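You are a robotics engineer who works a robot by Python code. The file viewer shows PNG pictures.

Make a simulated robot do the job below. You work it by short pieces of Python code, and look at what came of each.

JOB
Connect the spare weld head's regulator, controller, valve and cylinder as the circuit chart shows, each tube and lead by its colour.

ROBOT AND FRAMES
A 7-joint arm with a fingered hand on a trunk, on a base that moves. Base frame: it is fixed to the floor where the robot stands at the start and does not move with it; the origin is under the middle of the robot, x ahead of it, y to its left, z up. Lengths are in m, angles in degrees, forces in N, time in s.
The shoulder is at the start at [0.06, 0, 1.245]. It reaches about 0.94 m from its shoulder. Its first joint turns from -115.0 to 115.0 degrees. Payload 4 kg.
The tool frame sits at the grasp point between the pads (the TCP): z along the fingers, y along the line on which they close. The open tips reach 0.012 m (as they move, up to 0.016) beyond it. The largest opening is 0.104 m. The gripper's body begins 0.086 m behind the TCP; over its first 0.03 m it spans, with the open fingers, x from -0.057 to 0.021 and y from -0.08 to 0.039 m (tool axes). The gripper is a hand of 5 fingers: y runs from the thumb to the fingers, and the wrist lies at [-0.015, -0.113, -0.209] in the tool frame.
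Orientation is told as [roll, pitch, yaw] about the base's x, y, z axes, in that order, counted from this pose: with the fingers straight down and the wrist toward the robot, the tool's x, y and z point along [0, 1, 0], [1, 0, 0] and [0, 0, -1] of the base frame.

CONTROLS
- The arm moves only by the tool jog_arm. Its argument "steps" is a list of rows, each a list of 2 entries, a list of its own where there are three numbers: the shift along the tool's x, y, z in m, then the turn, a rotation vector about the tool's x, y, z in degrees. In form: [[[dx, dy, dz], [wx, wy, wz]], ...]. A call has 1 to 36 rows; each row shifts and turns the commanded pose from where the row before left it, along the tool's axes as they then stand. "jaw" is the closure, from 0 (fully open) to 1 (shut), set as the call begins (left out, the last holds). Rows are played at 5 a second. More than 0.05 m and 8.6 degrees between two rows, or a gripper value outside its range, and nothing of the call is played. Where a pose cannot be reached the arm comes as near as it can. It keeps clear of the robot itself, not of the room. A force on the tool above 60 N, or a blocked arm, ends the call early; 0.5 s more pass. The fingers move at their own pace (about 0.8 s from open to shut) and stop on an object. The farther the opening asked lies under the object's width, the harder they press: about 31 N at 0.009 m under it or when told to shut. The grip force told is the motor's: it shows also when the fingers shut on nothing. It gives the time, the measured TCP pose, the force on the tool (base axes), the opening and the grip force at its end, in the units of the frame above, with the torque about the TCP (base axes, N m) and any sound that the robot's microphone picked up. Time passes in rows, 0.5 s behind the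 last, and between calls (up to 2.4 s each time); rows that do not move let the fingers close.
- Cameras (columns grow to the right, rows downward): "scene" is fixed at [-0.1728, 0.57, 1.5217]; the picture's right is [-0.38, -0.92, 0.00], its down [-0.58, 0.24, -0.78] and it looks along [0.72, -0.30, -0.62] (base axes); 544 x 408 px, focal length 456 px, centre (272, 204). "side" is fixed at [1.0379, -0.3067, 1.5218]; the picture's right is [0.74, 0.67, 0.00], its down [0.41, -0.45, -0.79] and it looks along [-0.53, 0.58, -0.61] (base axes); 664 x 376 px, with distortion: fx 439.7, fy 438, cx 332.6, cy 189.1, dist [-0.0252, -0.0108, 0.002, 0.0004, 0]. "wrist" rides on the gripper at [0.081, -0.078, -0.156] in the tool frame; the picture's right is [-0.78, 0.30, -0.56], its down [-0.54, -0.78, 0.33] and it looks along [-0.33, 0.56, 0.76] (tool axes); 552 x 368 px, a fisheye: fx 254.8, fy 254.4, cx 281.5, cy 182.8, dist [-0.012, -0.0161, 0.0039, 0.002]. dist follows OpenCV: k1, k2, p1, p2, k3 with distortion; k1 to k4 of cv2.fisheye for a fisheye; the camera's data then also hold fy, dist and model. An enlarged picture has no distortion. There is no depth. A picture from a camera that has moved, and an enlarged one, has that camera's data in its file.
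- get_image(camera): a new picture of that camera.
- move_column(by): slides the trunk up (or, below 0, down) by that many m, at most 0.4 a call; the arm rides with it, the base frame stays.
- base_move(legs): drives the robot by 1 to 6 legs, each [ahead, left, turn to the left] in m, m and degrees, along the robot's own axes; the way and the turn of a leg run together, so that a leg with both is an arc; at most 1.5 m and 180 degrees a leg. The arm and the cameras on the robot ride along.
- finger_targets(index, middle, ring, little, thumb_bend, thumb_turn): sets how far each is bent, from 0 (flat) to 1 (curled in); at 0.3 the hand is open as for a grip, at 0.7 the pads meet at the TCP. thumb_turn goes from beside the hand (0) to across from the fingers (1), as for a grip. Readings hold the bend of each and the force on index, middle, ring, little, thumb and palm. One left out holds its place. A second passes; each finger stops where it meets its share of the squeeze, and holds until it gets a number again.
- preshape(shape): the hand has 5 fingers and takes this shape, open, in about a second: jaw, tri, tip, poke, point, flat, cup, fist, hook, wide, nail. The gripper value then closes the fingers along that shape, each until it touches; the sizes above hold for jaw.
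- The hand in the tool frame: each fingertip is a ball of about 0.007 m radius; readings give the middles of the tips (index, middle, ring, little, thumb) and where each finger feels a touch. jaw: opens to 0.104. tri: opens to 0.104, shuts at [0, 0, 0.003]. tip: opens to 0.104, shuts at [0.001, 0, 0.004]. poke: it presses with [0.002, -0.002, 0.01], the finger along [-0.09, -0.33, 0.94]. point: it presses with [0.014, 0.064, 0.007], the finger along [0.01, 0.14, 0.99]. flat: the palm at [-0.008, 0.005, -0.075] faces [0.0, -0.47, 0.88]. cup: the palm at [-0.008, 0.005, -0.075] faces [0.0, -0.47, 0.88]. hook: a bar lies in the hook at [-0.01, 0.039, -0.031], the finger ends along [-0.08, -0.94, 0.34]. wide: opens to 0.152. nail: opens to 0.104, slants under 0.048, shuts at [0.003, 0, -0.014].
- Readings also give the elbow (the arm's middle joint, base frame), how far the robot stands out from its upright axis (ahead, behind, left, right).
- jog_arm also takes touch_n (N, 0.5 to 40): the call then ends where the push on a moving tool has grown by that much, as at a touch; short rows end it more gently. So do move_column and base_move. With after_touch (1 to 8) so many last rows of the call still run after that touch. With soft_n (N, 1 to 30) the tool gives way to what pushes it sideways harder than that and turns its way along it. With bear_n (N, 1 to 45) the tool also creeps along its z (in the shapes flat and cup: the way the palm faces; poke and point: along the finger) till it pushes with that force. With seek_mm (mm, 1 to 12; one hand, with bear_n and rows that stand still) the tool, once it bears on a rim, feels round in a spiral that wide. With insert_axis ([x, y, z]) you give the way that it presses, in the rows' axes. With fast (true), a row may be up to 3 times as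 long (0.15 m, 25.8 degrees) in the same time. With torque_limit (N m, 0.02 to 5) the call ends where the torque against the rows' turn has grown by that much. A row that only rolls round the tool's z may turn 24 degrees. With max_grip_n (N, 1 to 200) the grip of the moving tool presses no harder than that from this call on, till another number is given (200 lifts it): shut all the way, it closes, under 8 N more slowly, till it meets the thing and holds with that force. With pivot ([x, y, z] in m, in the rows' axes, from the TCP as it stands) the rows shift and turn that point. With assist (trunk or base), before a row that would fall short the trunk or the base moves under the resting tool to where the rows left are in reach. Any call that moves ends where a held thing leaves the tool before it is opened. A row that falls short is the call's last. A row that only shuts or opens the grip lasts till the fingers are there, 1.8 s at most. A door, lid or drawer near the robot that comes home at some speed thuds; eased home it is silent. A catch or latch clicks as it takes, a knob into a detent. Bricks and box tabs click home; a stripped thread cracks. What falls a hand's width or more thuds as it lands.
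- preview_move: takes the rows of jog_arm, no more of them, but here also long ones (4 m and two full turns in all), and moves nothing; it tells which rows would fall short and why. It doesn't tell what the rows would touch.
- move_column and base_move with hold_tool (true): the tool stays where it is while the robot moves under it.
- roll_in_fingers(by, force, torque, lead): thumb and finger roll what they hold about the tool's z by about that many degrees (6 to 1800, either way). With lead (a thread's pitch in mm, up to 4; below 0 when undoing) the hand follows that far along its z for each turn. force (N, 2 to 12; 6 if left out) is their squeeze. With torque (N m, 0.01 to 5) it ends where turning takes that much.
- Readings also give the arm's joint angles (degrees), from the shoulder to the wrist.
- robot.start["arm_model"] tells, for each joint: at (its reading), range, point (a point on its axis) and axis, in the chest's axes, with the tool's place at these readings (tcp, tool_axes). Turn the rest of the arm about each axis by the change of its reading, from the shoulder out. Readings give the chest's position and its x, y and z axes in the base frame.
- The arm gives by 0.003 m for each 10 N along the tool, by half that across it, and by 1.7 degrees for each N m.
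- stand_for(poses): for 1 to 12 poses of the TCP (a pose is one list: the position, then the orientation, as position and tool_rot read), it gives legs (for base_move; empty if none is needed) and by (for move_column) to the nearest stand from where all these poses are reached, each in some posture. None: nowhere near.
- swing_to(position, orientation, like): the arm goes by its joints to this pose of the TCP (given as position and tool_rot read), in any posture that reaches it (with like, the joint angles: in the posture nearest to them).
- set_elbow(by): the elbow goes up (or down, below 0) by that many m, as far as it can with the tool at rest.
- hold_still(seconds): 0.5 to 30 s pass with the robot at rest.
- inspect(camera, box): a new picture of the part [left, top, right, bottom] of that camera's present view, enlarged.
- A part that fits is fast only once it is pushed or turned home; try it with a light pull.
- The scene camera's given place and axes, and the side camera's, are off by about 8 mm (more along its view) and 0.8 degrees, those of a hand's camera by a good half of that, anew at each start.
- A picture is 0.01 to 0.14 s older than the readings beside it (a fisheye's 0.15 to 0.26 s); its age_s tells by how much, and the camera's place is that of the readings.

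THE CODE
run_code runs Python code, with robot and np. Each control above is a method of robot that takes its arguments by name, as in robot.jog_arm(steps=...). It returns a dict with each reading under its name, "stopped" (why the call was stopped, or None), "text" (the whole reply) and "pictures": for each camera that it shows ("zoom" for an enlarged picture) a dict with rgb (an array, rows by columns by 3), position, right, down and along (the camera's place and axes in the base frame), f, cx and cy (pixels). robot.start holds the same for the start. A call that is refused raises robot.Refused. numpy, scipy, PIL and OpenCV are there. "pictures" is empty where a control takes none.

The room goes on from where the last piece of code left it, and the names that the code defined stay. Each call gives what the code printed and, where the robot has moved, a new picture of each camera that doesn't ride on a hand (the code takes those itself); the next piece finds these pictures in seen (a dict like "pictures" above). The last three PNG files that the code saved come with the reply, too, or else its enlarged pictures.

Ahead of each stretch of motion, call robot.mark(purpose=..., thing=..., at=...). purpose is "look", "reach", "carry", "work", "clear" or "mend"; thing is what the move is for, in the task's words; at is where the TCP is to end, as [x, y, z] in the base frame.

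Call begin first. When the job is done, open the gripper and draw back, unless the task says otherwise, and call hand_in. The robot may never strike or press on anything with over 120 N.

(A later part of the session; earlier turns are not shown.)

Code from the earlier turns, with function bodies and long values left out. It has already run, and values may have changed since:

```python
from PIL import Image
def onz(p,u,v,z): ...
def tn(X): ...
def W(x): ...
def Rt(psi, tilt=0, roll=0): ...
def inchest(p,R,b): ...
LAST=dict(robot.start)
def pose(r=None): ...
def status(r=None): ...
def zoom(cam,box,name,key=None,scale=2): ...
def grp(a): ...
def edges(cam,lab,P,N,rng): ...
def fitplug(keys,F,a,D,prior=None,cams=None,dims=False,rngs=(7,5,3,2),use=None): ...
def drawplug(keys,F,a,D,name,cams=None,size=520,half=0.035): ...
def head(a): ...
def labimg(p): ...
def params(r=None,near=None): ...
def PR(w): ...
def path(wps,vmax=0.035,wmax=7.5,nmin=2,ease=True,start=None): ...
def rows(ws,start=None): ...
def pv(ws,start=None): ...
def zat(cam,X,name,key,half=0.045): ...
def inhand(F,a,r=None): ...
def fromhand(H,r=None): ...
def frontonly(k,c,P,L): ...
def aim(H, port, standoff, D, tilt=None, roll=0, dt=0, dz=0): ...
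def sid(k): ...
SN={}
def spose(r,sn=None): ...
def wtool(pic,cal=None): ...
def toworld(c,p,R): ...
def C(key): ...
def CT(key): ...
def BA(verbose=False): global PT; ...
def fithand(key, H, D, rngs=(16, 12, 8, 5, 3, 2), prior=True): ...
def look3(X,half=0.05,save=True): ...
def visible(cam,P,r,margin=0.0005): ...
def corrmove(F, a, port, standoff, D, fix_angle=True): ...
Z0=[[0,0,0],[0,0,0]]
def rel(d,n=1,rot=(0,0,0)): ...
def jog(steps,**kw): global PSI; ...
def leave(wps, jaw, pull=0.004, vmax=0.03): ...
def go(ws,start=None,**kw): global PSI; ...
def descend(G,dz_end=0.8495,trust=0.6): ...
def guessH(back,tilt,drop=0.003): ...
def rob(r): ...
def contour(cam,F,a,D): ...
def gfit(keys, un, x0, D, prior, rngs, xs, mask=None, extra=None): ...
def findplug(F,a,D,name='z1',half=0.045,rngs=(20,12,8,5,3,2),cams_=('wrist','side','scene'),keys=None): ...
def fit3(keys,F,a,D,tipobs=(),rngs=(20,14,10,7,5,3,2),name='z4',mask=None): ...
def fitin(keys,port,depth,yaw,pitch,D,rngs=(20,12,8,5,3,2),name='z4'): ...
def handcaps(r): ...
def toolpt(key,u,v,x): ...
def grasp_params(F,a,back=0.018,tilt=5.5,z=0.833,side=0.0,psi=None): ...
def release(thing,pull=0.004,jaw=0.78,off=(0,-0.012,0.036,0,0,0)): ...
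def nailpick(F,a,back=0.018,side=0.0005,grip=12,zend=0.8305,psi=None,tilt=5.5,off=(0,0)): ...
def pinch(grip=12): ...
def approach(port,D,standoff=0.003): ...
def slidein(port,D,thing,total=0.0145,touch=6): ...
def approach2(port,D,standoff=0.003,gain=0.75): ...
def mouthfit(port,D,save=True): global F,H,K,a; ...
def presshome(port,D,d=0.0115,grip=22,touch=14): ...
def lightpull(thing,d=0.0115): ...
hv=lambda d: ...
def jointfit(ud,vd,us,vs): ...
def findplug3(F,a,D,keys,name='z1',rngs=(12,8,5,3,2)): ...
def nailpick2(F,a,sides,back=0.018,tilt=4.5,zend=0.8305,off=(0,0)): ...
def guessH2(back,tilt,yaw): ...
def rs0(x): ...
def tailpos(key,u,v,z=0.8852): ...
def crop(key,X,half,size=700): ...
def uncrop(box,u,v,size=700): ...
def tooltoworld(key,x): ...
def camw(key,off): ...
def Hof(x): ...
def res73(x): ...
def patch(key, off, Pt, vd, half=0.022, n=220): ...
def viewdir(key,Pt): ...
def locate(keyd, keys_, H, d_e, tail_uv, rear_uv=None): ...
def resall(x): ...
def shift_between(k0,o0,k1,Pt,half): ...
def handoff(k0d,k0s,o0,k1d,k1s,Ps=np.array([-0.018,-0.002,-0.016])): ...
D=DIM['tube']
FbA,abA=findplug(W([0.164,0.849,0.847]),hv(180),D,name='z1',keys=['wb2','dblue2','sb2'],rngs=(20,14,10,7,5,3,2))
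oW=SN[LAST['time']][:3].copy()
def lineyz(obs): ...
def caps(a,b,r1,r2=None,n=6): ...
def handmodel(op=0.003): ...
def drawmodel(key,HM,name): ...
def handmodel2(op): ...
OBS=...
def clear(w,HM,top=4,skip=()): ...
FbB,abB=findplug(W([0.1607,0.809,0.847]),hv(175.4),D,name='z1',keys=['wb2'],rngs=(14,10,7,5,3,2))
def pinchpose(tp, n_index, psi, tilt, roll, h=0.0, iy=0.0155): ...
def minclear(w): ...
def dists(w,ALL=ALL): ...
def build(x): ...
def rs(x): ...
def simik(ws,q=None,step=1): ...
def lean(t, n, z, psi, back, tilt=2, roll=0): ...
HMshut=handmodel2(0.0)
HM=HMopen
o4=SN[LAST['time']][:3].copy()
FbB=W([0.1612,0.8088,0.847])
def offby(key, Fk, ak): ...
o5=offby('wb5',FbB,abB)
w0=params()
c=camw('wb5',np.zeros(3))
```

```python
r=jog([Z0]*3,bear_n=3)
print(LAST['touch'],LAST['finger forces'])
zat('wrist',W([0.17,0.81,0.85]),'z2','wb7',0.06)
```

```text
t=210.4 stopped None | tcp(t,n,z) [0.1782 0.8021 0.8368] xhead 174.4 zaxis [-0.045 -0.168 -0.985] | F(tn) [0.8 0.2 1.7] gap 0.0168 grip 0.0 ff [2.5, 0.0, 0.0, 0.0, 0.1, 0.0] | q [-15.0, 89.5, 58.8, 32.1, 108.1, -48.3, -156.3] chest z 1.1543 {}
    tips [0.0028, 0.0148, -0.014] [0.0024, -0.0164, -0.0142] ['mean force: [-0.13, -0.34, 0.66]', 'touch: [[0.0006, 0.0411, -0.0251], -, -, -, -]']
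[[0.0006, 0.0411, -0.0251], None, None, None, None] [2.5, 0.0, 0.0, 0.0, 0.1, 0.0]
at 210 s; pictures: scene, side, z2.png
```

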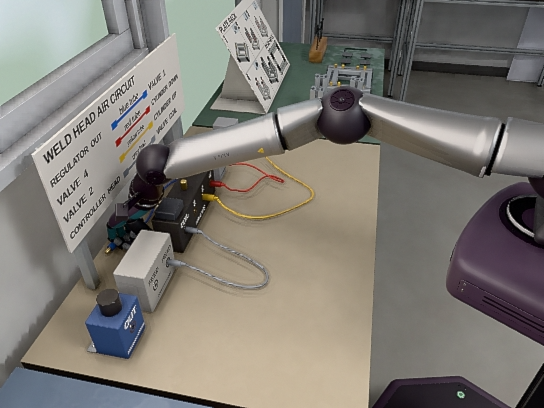

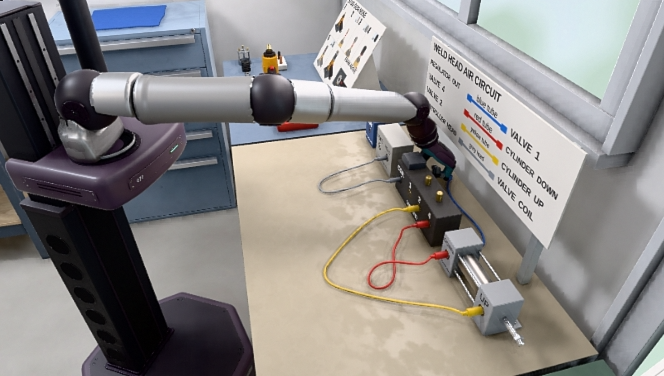

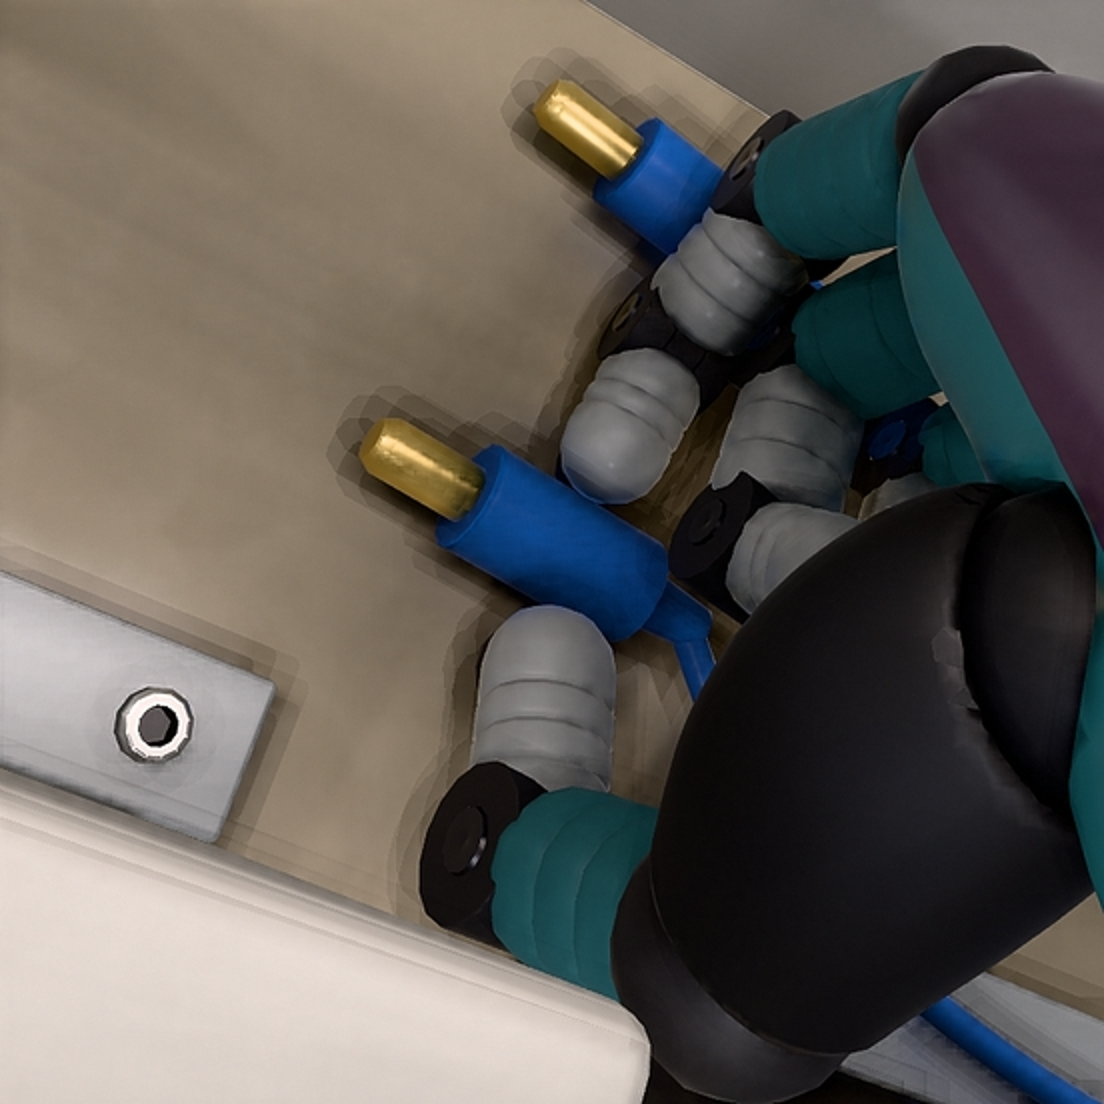

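```python
c=camw('wb7',np.zeros(3)); print('screw',tn(onz(c,154/2,725/2,0.848)),tn(onz(c,275/2,684/2,0.843)),'B',tn(onz(c,371/2,441/2,0.847)),tn(onz(c,700/2,628/2,0.847)),'A',tn(onz(c,545/2,97/2,0.847)))
w0=params(); it=np.array([0.003,0.0149,-0.0138]); ip=w0[:3]+Rt(*w0[3:])@it; print(w0,ip)
for roll in (8,6,5,4,3,2):
  for tilt in (2,0):
    w=np.r_[0,0,0,174.7,tilt,roll]; w[:3]=ip+[-0.0008,0,0]-Rt(*w[3:])@it; w[2]=0.8463-(Rt(*w[3:])@it)[2]
    th=w[:3]+Rt(*w[3:])@[0.003,-0.013,-0.0157]
    print(roll,tilt,w[:3].round(4),'thumb above axis %.1f'%((th[2]-0.847)*1e3),[(float(c[0]),c[1],c[2]) for c in clear(w,HM,4)])
# how low is the real heel? its outline in the pictures against the model
zat('side',W([0.2,0.77,0.95]),'z1','db7',0.05); zat('scene',W([0.19,0.77,0.95]),'z2','sb7',0.05)
```

```text
screw [0.1366 0.77   0.848 ] [0.1489 0.7788 0.843 ] B [0.1476 0.8075 0.847 ] [0.1974 0.8042 0.847 ] A [0.1525 0.8592 0.847 ]
[  0.1782   0.8021   0.8368 174.7252   1.7      9.9   ] [0.1772 0.8193 0.8479]
8 2 [0.1774 0.8024 0.8346] thumb above axis 5.1 [(1.9, 'thenar', 'valve'), (1.9, 'thumb', 'valve'), (5.4, 'palm', 'coil'), (10.2, 'thumb', 'flange')]
8 0 [0.1778 0.8024 0.8347] thumb above axis 5.1 [(3.2, 'thenar', 'valve'), (3.2, 'thumb', 'valve'), (6.8, 'palm', 'coil'), (10.2, 'thumb', 'flange')]
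6 2 [0.1774 0.8029 0.834 ] thumb above axis 4.1 [(1.4, 'palm', 'coil'), (1.5, 'thenar', 'valve'), (1.5, 'thumb', 'valve'), (8.5, 'wrist', 'coil')]
6 0 [0.1779 0.8028 0.8341] thumb above axis 4.1 [(2.8, 'palm', 'coil'), (2.9, 'thenar', 'valve'), (2.9, 'thumb', 'valve'), (9.4, 'thumb', 'flange')]
5 2 [0.1774 0.8031 0.8338] thumb above axis 3.6 [(-0.6, 'palm', 'coil'), (1.4, 'thenar', 'valve'), (1.4, 'thumb', 'valve'), (7.0, 'wrist', 'coil')]
5 0 [0.1779 0.803  0.8339] thumb above axis 3.6 [(0.9, 'palm', 'coil'), (2.8, 'thenar', 'valve'), (2.8, 'thumb', 'valve'), (8.0, 'wrist', 'coil')]
4 2 [0.1774 0.8033 0.8335] thumb above axis 3.1 [(-2.3, 'palm', 'coil'), (1.4, 'thenar', 'valve'), (1.4, 'thumb', 'valve'), (5.4, 'wrist', 'coil')]
4 0 [0.1779 0.8033 0.8336] thumb above axis 3.1 [(-0.7, 'palm', 'coil'), (2.7, 'thenar', 'valve'), (2.7, 'thumb', 'valve'), (6.5, 'wrist', 'coil')]
3 2 [0.1775 0.8035 0.8332] thumb above axis 2.7 [(-3.5, 'palm', 'coil'), (1.4, 'thenar', 'valve'), (1.4, 'thumb', 'valve'), (3.9, 'wrist', 'coil')]
3 0 [0.1779 0.8035 0.8333] thumb above axis 2.7 [(-1.9, 'palm', 'coil'), (2.7, 'thenar', 'valve'), (2.7, 'thumb', 'valve'), (4.9, 'wrist', 'coil')]
2 2 [0.1775 0.8037 0.8329] thumb above axis 2.2 [(-4.6, 'palm', 'coil'), (1.4, 'thenar', 'valve'), (1.4, 'thumb', 'valve'), (2.3, 'wrist', 'coil')]
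2 0 [0.178  0.8037 0.833 ] thumb above axis 2.2 [(-3.1, 'palm', 'coil'), (2.8, 'thenar', 'valve'), (2.8, 'thumb', 'valve'), (3.3, 'wrist', 'coil')]
at 210 s; pictures: z1.png, z2.png
```

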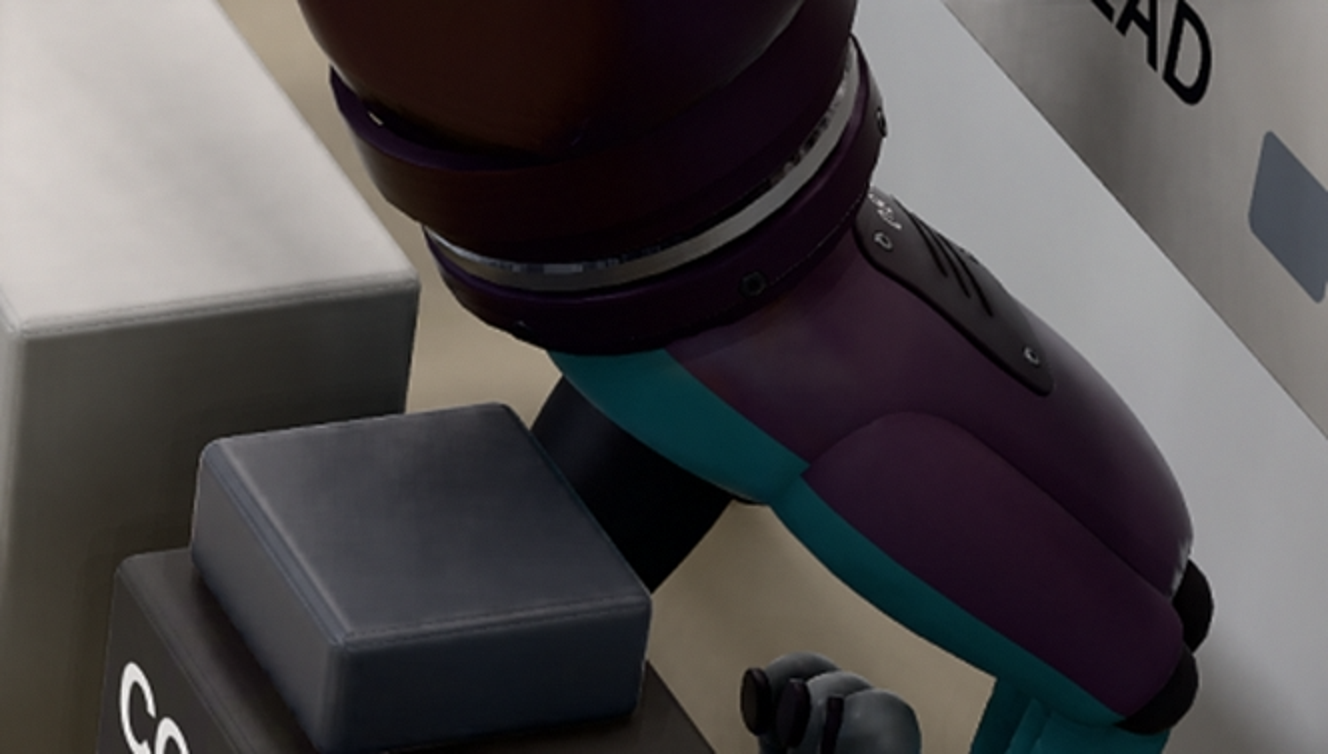

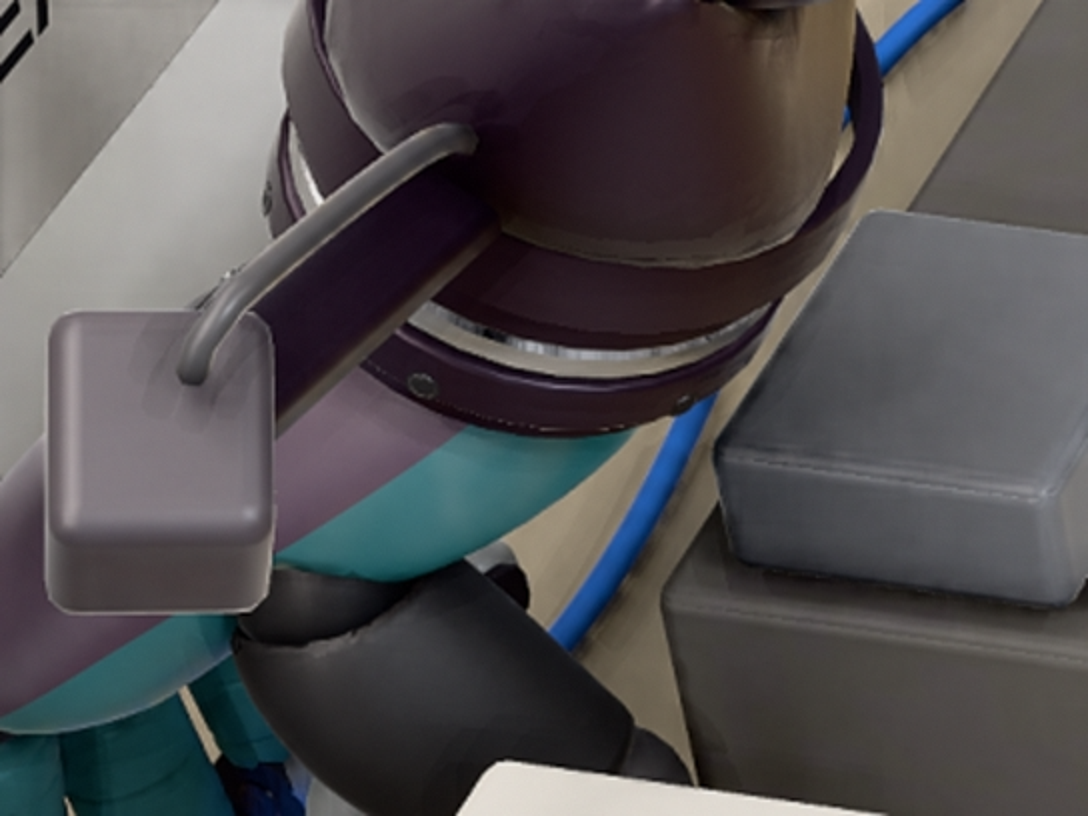

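```python
w0=params(); w=np.r_[0,0,0,175,1.5,6.8]; w[:3]=ip+[-0.0006,-0.0003,-0.001]-Rt(*w[3:])@it
ws=np.array([w0+(w-w0)*s for s in (0.35,0.7,1,1,1)])
go(ws,bear_n=3)
print(LAST['touch'],LAST['finger forces']); w0=params(); print(w0[:3]+Rt(*w0[3:])@it)
zat('wrist',W([0.17,0.81,0.85]),'z2','wb8',0.06); zat('side',W([0.2,0.77,0.95]),'z1','db8',0.05)
```

```text
t=211.7 stopped None | tcp(t,n,z) [0.1762 0.8011 0.8353] xhead 175.0 zaxis [-0.043 -0.119 -0.992] | F(tn) [-0.8  1.7  3.3] gap 0.0161 grip 0.0 ff [3.7, 0.1, 0.1, 0.0, 0.7, 0.0] | q [-13.0, 88.3, 57.2, 37.4, 105.8, -43.9, -152.4] chest z 1.1543 {}
    err mm/deg [-1.6 -1.3  0.4  0.2  0.4  0.2] tips [0.0028, 0.0148, -0.014] [0.0022, -0.0171, -0.0142] [[0.0056, 0.0196, -0.0063], None, None, None, [-0.014, -0.047, -0.0544]]
[[0.0056, 0.0196, -0.0063], None, None, None, [-0.014, -0.047, -0.0544]] [3.7, 0.1, 0.1, 0.0, 0.7, 0.0]
[0.1751 0.8177 0.8473]
at 213 s; pictures: scene, side, z2.png, z1.png
```

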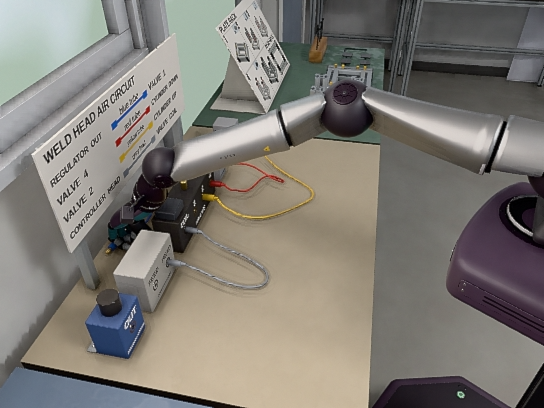

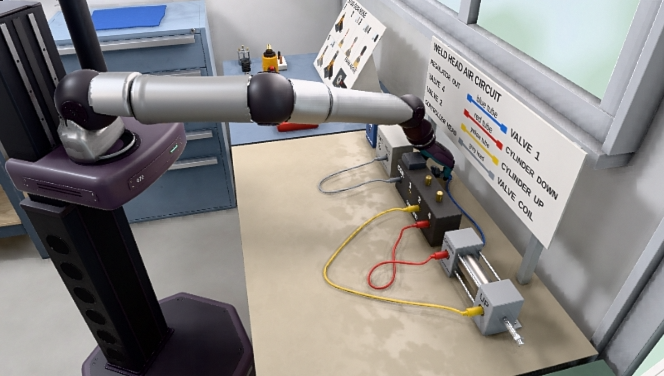

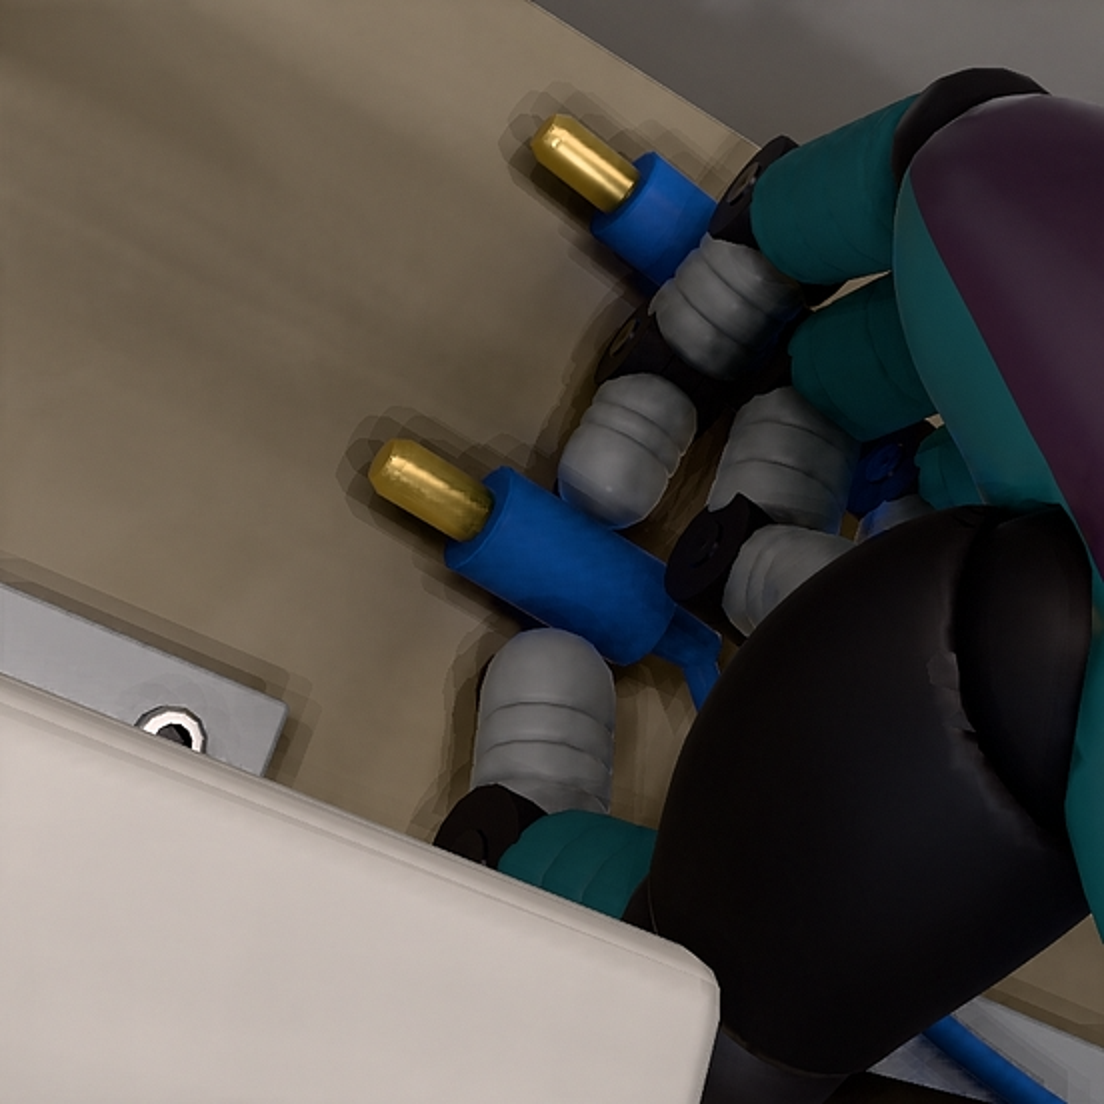

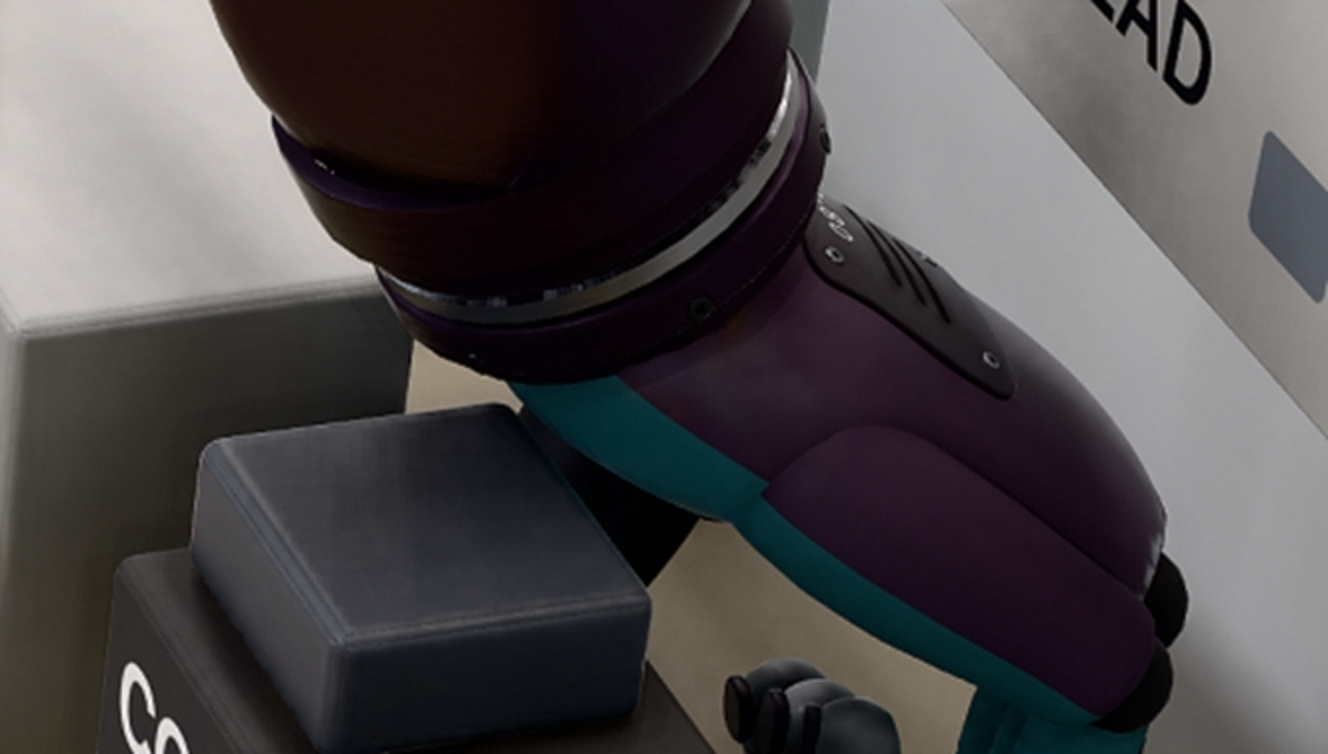

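```python
pinch()
robot.mark(purpose='carry',thing='blue tube plug to REGULATOR OUT',at=W([-0.037,0.66,0.872]).round(3).tolist())
w0=params(); w0c=w0-[0,0,0.001,0,0,0]
ws=np.array([w0+[-0.0008,0.0003,0.004,0,0,0.5],w0+[-0.002,0,0.011,0,0,1.7],np.r_[0.1735,0.7985,0.8545,175,1.7,9.5]])
go(ws,start=w0c)
print(LAST['touch'],LAST['fingertips'])
H=guessH(0.014,2,0.001); F,a=fromhand(H)
K=look3(F-a*0.008,0.045,save=True); F,a,H=fit3(K,F,a,D,rngs=(14,10,7,5,3,2))
```

```text
t=214.6 stopped None | tcp(t,n,z) [0.1764 0.8006 0.8351] xhead 175.1 zaxis [-0.042 -0.122 -0.992] | F(tn) [-1.   1.1  3.4] gap 0.008 grip 12.1 ff [11.6, 0.0, 0.0, 0.1, 10.6, 0.0] | q [-13.0, 88.3, 57.2, 37.4, 105.8, -44.0, -152.4] chest z 1.1543 {}
    tips [0.0028, 0.0102, -0.0138] [0.0032, -0.0133, -0.0169] ['mean force: [0.77, 1.64, 1.72]', 'touch: [[0.0028, 0.0073, -0.011], -, -, -, [0.0036, -0.0084, -0.0131]]']
t=215.8 stopped None | tcp(t,n,z) [0.1734 0.7992 0.8541] xhead 174.6 zaxis [-0.042 -0.157 -0.987] | F(tn) [ 0.6 -0.8  0.2] gap 0.008 grip 6.2 ff [5.2, 0.0, 0.0, 0.0, 5.0, 0.0] | q [-13.8, 86.9, 58.3, 36.2, 107.1, -48.2, -153.5] chest z 1.1542 {}
    err mm/deg [-0.1  0.7 -0.4 -0.2 -0.1 -0.3] tips [0.0049, 0.0101, -0.0122] [0.003, -0.0131, -0.0152] [[0.0034, 0.0056, -0.0118], None, None, None, [0.0036, -0.008, -0.0144]]
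[[0.0034, 0.0056, -0.0118], None, None, None, [0.0036, -0.008, -0.0144]] [[0.0049, 0.0101, -0.0122], [-0.0091, -0.0023, -0.0578], [-0.0253, -0.0042, -0.064], [-0.0375, -0.0062, -0.0694], [0.003, -0.0131, -0.0152]]
F [0.1563 0.8009 0.8649] tip [0.1423 0.802  0.8638] head/pitch (175.5, -4.6) | pose off [ 0.5 -0.3  0.1] | H [ 0.018  -0.0013 -0.0101] [0.9941 0.0018 0.1089] grip at 0.0143 off [ 0.0002  0.0004 -0.002 ] [39, 27, 24]
at 216 s; pictures: scene, side, z2.png, z3.png, z4.png
```

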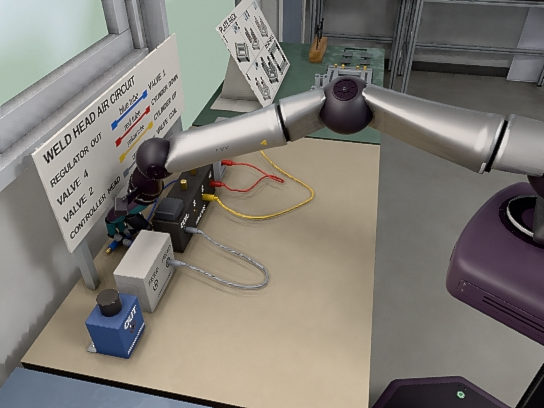

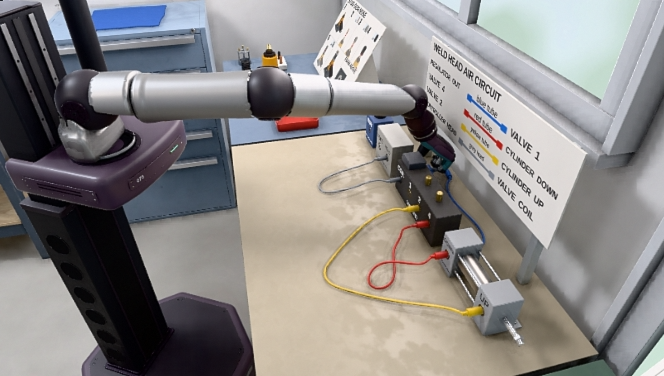

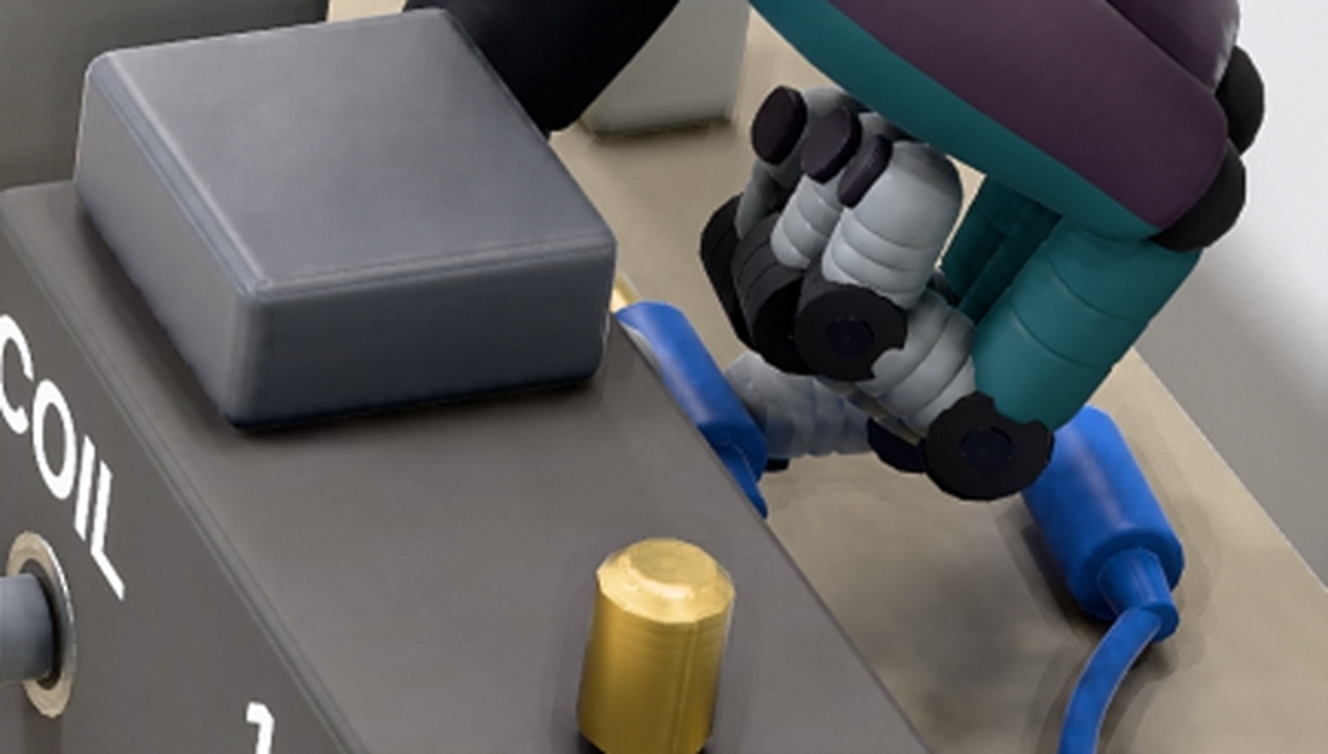

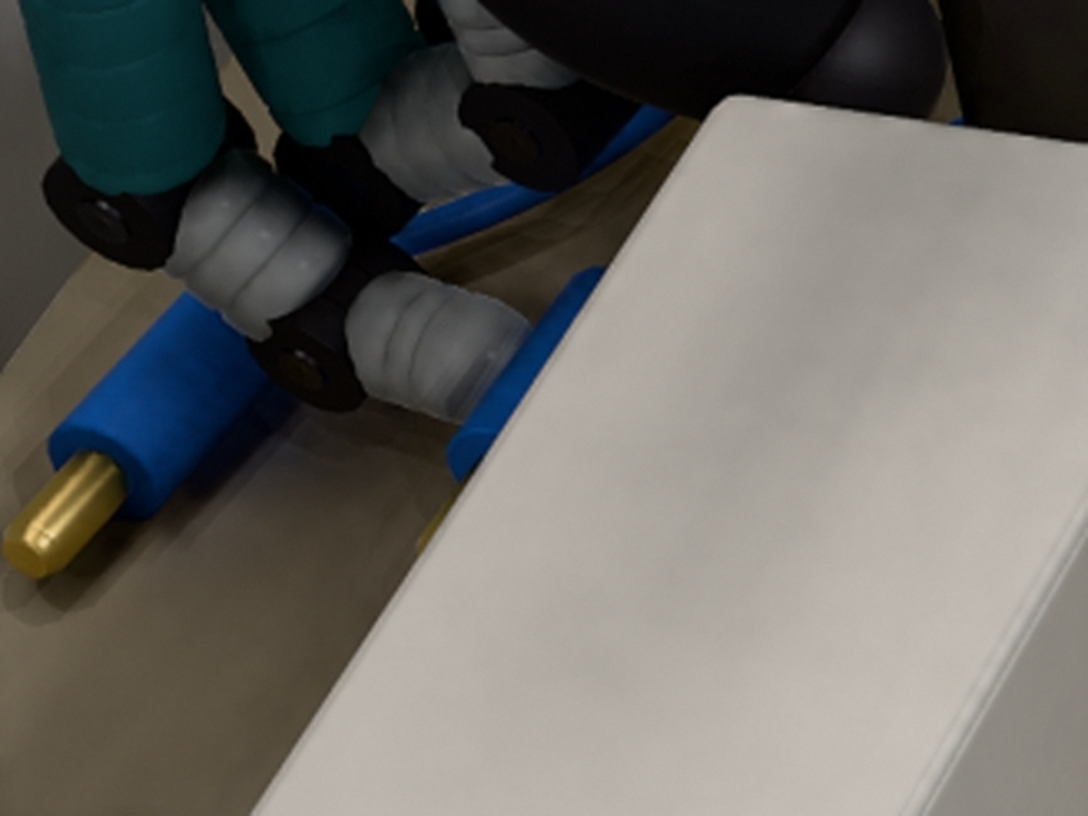

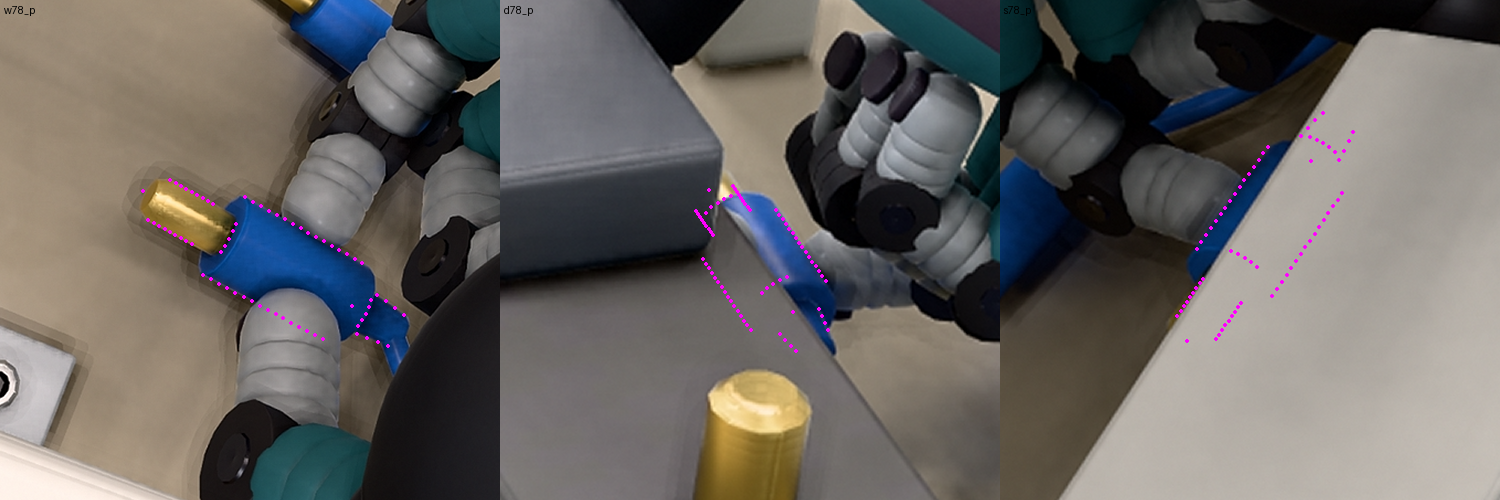

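```python
F,a=fromhand(H); K=look3(F-a*0.01,0.04); F,a,H=fit3(K,F,a,D,rngs=(10,7,5,3,2))
print(D)
r=robot.get_image(camera='scene'); Image.fromarray(r['pictures']['scene']['rgb']).resize((1088,816)).save('z2.png')
r=robot.get_image(camera='side'); Image.fromarray(r['pictures']['side']['rgb']).resize((1328,752)).save('z3.png')
drawplug(K,F,a,D,'z4',size=560,half=0.04)
```

```text
F [0.1566 0.8007 0.8652] tip [0.1427 0.8018 0.864 ] head/pitch (175.3, -4.9) | pose off [ 0.8 -0.4  0.1] | H [ 0.018  -0.0014 -0.0103] [0.9935 0.0055 0.1134] grip at 0.0143 off [ 0.0002  0.0005 -0.0017] [40, 26, 24]
{'rp': 0.0035, 'lp': 0.014, 'rb': 0.00695, 'lb': 0.026}
at 216 s; pictures: z2.png, z3.png, z4.png
```

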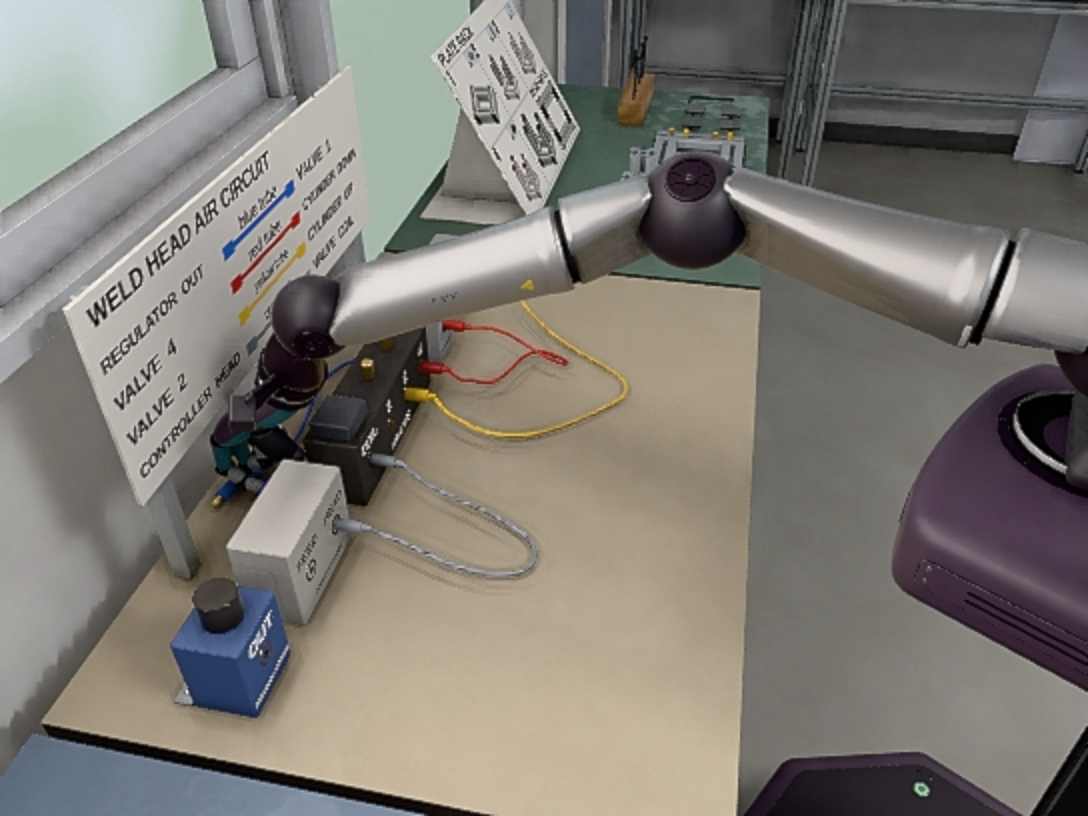

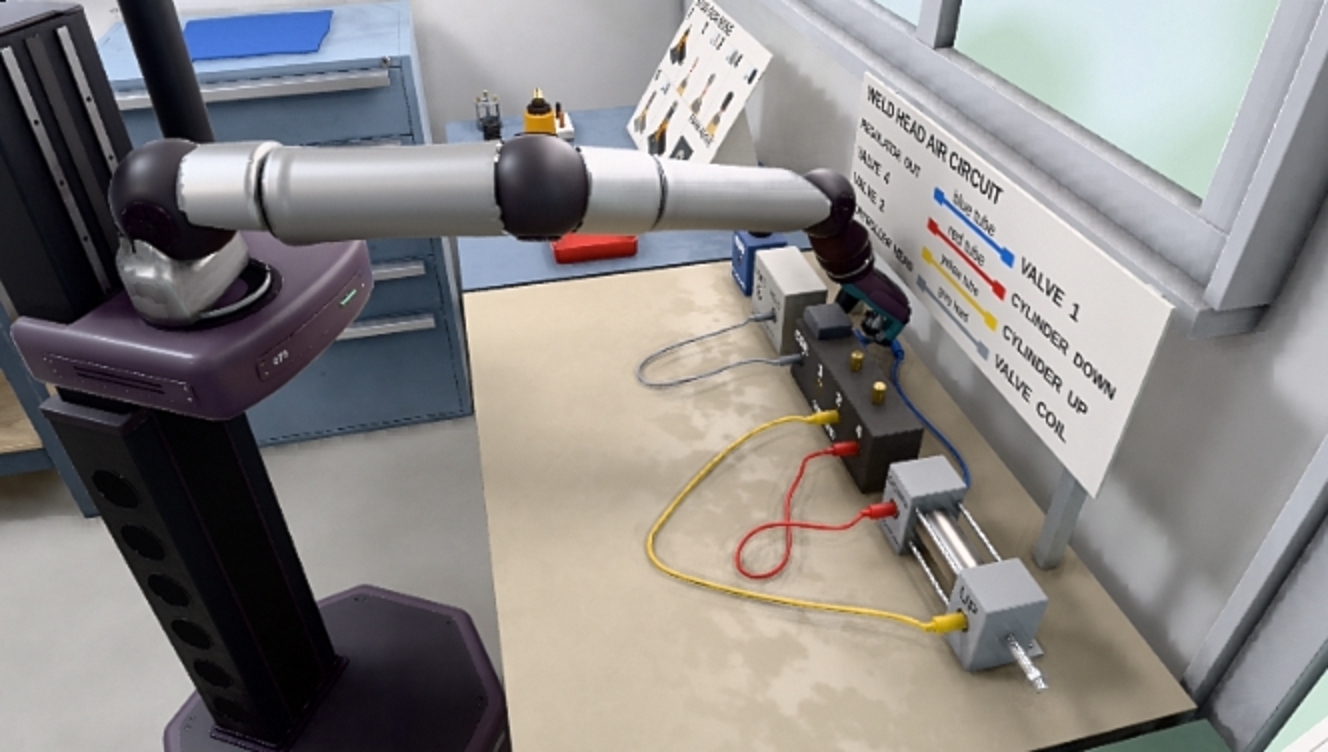

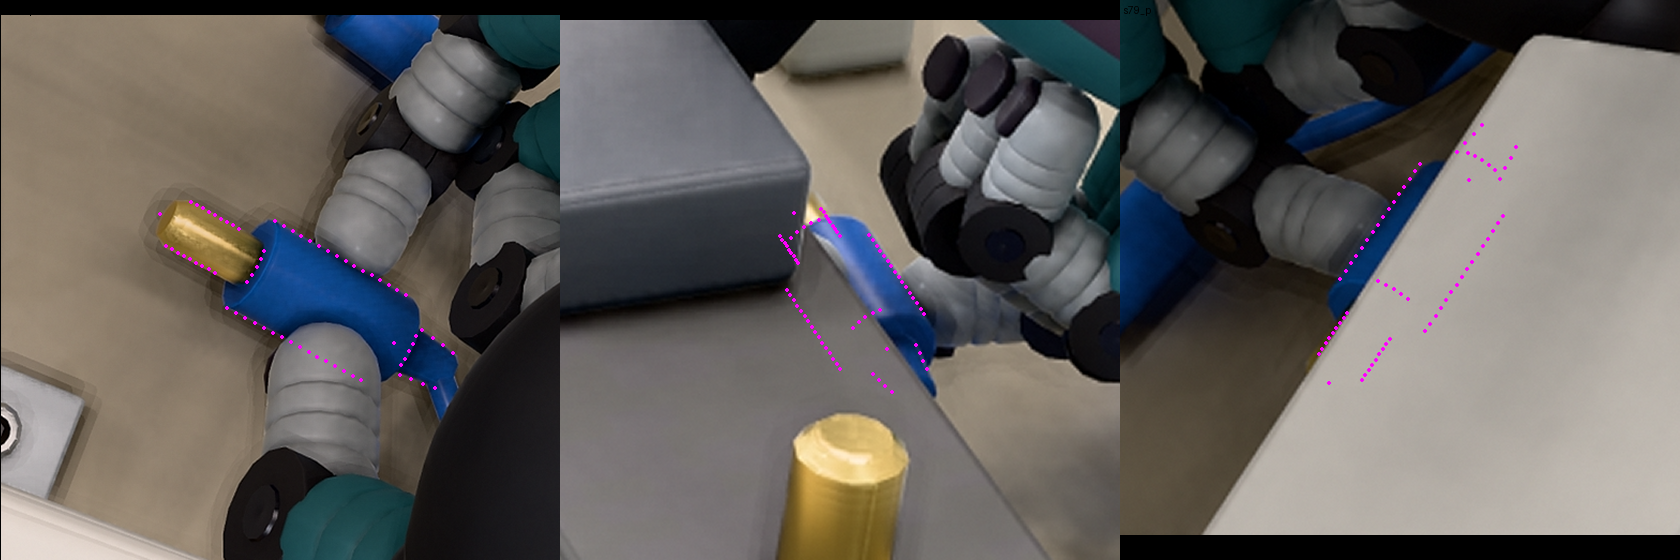

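```python
OUTW=[[0.172,0.789,0.862,175,1.5,10],[0.171,0.779,0.873,177,-2,6],[0.1715,0.7755,0.887,180,-7,-2],[0.172,0.7735,0.902,180,-7.5,-4],[0.173,0.762,0.92,179,-7,-3],[0.174,0.746,0.94,178,-6,-2],[0.174,0.728,0.965,172,-4,-1]]
ws=path(OUTW,vmax=0.0065,wmax=3,ease=False)
print(len(ws))
for w in ws: print(w.round(4),clear(w,HMshut,3))
pv(ws)
print(OBS)
```

```text
23
[  0.1726   0.7941   0.8577 174.8706   1.5753   9.8918] [(np.float64(5.7), 'thenar', 'valve'), (np.float64(5.7), 'thumb', 'valve'), (np.float64(11.3), 'thenar', 'ctrl')]
[  0.172    0.7894   0.8617 174.9885   1.507   10.    ] [(np.float64(6.0), 'thenar', 'valve'), (np.float64(6.2), 'thumb', 'valve'), (np.float64(9.1), 'thenar', 'ctrl')]
[  0.1715   0.7847   0.8659 175.4826   0.7052   9.1806] [(np.float64(7.3), 'thenar', 'valve'), (np.float64(7.3), 'thumb', 'valve'), (np.float64(7.6), 'thenar', 'ctrl')]
[  0.1711   0.7806   0.8703 176.422   -0.983    7.2589] [(np.float64(6.8), 'thenar', 'ctrl'), (np.float64(9.2), 'thenar', 'valve'), (np.float64(9.2), 'thumb', 'valve')]
[  0.171    0.7783   0.8747 177.3933  -2.6526   5.1129] [(np.float64(6.8), 'thenar', 'ctrl'), (np.float64(9.9), 'palm', 'chart'), (np.float64(10.1), 'thumb', 'ctrl')]
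[  0.1711   0.7773   0.8781 178.3585  -4.1891   2.8662] [(np.float64(6.6), 'palm', 'chart'), (np.float64(6.6), 'thenar', 'ctrl'), (np.float64(7.1), 'curled', 'chart')]
[  0.1713   0.7765   0.8814 179.2779  -5.6553   0.5544] [(np.float64(5.1), 'palm', 'chart'), (np.float64(5.7), 'curled', 'chart'), (np.float64(6.6), 'curled', 'valve')]
[  0.1715   0.7756   0.8863 179.9869  -6.9351  -1.8121] [(np.float64(5.9), 'curled', 'chart'), (np.float64(6.5), 'curled', 'valve'), (np.float64(7.6), 'thenar', 'ctrl')]
[  0.1717   0.7748   0.8925 180.      -7.2912  -3.0978] [(np.float64(7.7), 'curled', 'chart'), (np.float64(8.4), 'curled', 'coil'), (np.float64(8.7), 'curled', 'valve')]
[  0.1719   0.7741   0.8987 180.      -7.4722  -3.8719] [(np.float64(8.1), 'curled', 'coil'), (np.float64(9.4), 'thumb', 'ctrl'), (np.float64(9.6), 'curled', 'chart')]
[  0.1721   0.7726   0.9047 179.9557  -7.4811  -3.9557] [(np.float64(8.6), 'curled', 'coil'), (np.float64(9.6), 'index', 'chart'), (np.float64(10.1), 'thumb', 'ctrl')]
[  0.1724   0.7695   0.9101 179.6766  -7.3569  -3.6766] [(np.float64(8.8), 'curled', 'coil'), (np.float64(10.4), 'index', 'chart'), (np.float64(10.8), 'thumb', 'ctrl')]
[  0.1727   0.7657   0.9151 179.3161  -7.1819  -3.3161] [(np.float64(9.8), 'curled', 'coil'), (np.float64(11.4), 'thumb', 'ctrl'), (np.float64(11.8), 'index', 'chart')]
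[  0.173    0.7619   0.9201 178.9943  -6.9962  -2.9943] [(np.float64(11.8), 'thumb', 'ctrl'), (np.float64(12.8), 'curled', 'coil'), (np.float64(13.4), 'index', 'chart')]
[  0.1733   0.7581   0.9251 178.7683  -6.7976  -2.7326] [(np.float64(13.3), 'thumb', 'ctrl'), (np.float64(15.1), 'index', 'chart'), (np.float64(16.0), 'index', 'ctrl')]
[  0.1736   0.7542   0.9299 178.5743  -6.5677  -2.4836] [(np.float64(15.7), 'thumb', 'ctrl'), (np.float64(16.0), 'thumb', 'coil'), (np.float64(16.8), 'index', 'ctrl')]
[  0.1739   0.7502   0.9347 178.3471  -6.3089  -2.2456] [(np.float64(16.7), 'thumb', 'coil'), (np.float64(18.4), 'thumb', 'ctrl'), (np.float64(19.1), 'index', 'ctrl')]
[  0.174    0.7463   0.9396 178.0295  -6.0229  -2.0171] [(np.float64(18.4), 'thumb', 'coil'), (np.float64(20.0), 'index', 'coil'), (np.float64(21.6), 'thumb', 'ctrl')]
[  0.174    0.7425   0.9446 177.4344  -5.6989  -1.7975] [(np.float64(20.6), 'thumb', 'coil'), (np.float64(21.4), 'index', 'coil'), (np.float64(25.1), 'thumb', 'ctrl')]
[  0.174    0.7388   0.9497 176.4338  -5.3262  -1.5863] [(np.float64(23.5), 'thumb', 'coil'), (np.float64(23.8), 'index', 'coil'), (np.float64(29.0), 'thumb', 'ctrl')]
[  0.174    0.7352   0.9547 175.133   -4.9137  -1.3832] [(np.float64(26.9), 'index', 'coil'), (np.float64(27.0), 'thumb', 'coil'), (np.float64(33.2), 'thumb', 'ctrl')]
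[  0.174    0.7316   0.9599 173.6269  -4.4693  -1.1879] [(np.float64(30.4), 'index', 'coil'), (np.float64(30.9), 'thumb', 'coil'), (np.float64(36.8), 'index', 'chart')]
[  0.174   0.728   0.965 172.     -4.     -1.   ] [(np.float64(34.2), 'index', 'coil'), (np.float64(35.1), 'thumb', 'coil'), (np.float64(40.2), 'index', 'chart')]
23 rows: every row is in reach
fingertips at the last pose, as now bent (base frame): [[0.56, 0.511, 0.978], [0.558, 0.495, 1.024], [0.568, 0.483, 1.032], [0.576, 0.474, 1.038], [0.545, 0.494, 0.98]]
{'valve': ([0.189, 0.7, 0.84], [0.417, 0.759, 0.925]), 'coil': ([0.194, 0.708, 0.925], [0.2435, 0.751, 0.945]), 'ctrl': ([0.027, 0.7, 0.84], [0.147, 0.7595, 0.934]), 'chart': ([0.03, 0.821, 0.975], [0.585, 0.85, 1.19]), 'flange': ([0.188, 0.759, 0.84], [0.417, 0.777, 0.8435]), 'screw': ([0.195, 0.765, 0.84], [0.203, 0.773, 0.849]), 'cflange': ([0.027, 0.759, 0.84], [0.147, 0.778, 0.8435]), 'stud': ([0.292, 0.722, 0.925], [0.308, 0.738, 0.947]), 'reg': ([-0.073, 0.7, 0.84], [-0.005, 0.76, 0.925]), 'knob': ([-0.055, 0.714, 0.925], [-0.022, 0.746, 0.956]), 'gH': ([0.111, 0.664, 0.879], [0.124, 0.7, 0.892]), 'gC': ([0.211, 0.664, 0.879], [0.224, 0.7, 0.892])}
at 216 s; pictures: scene, side
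```

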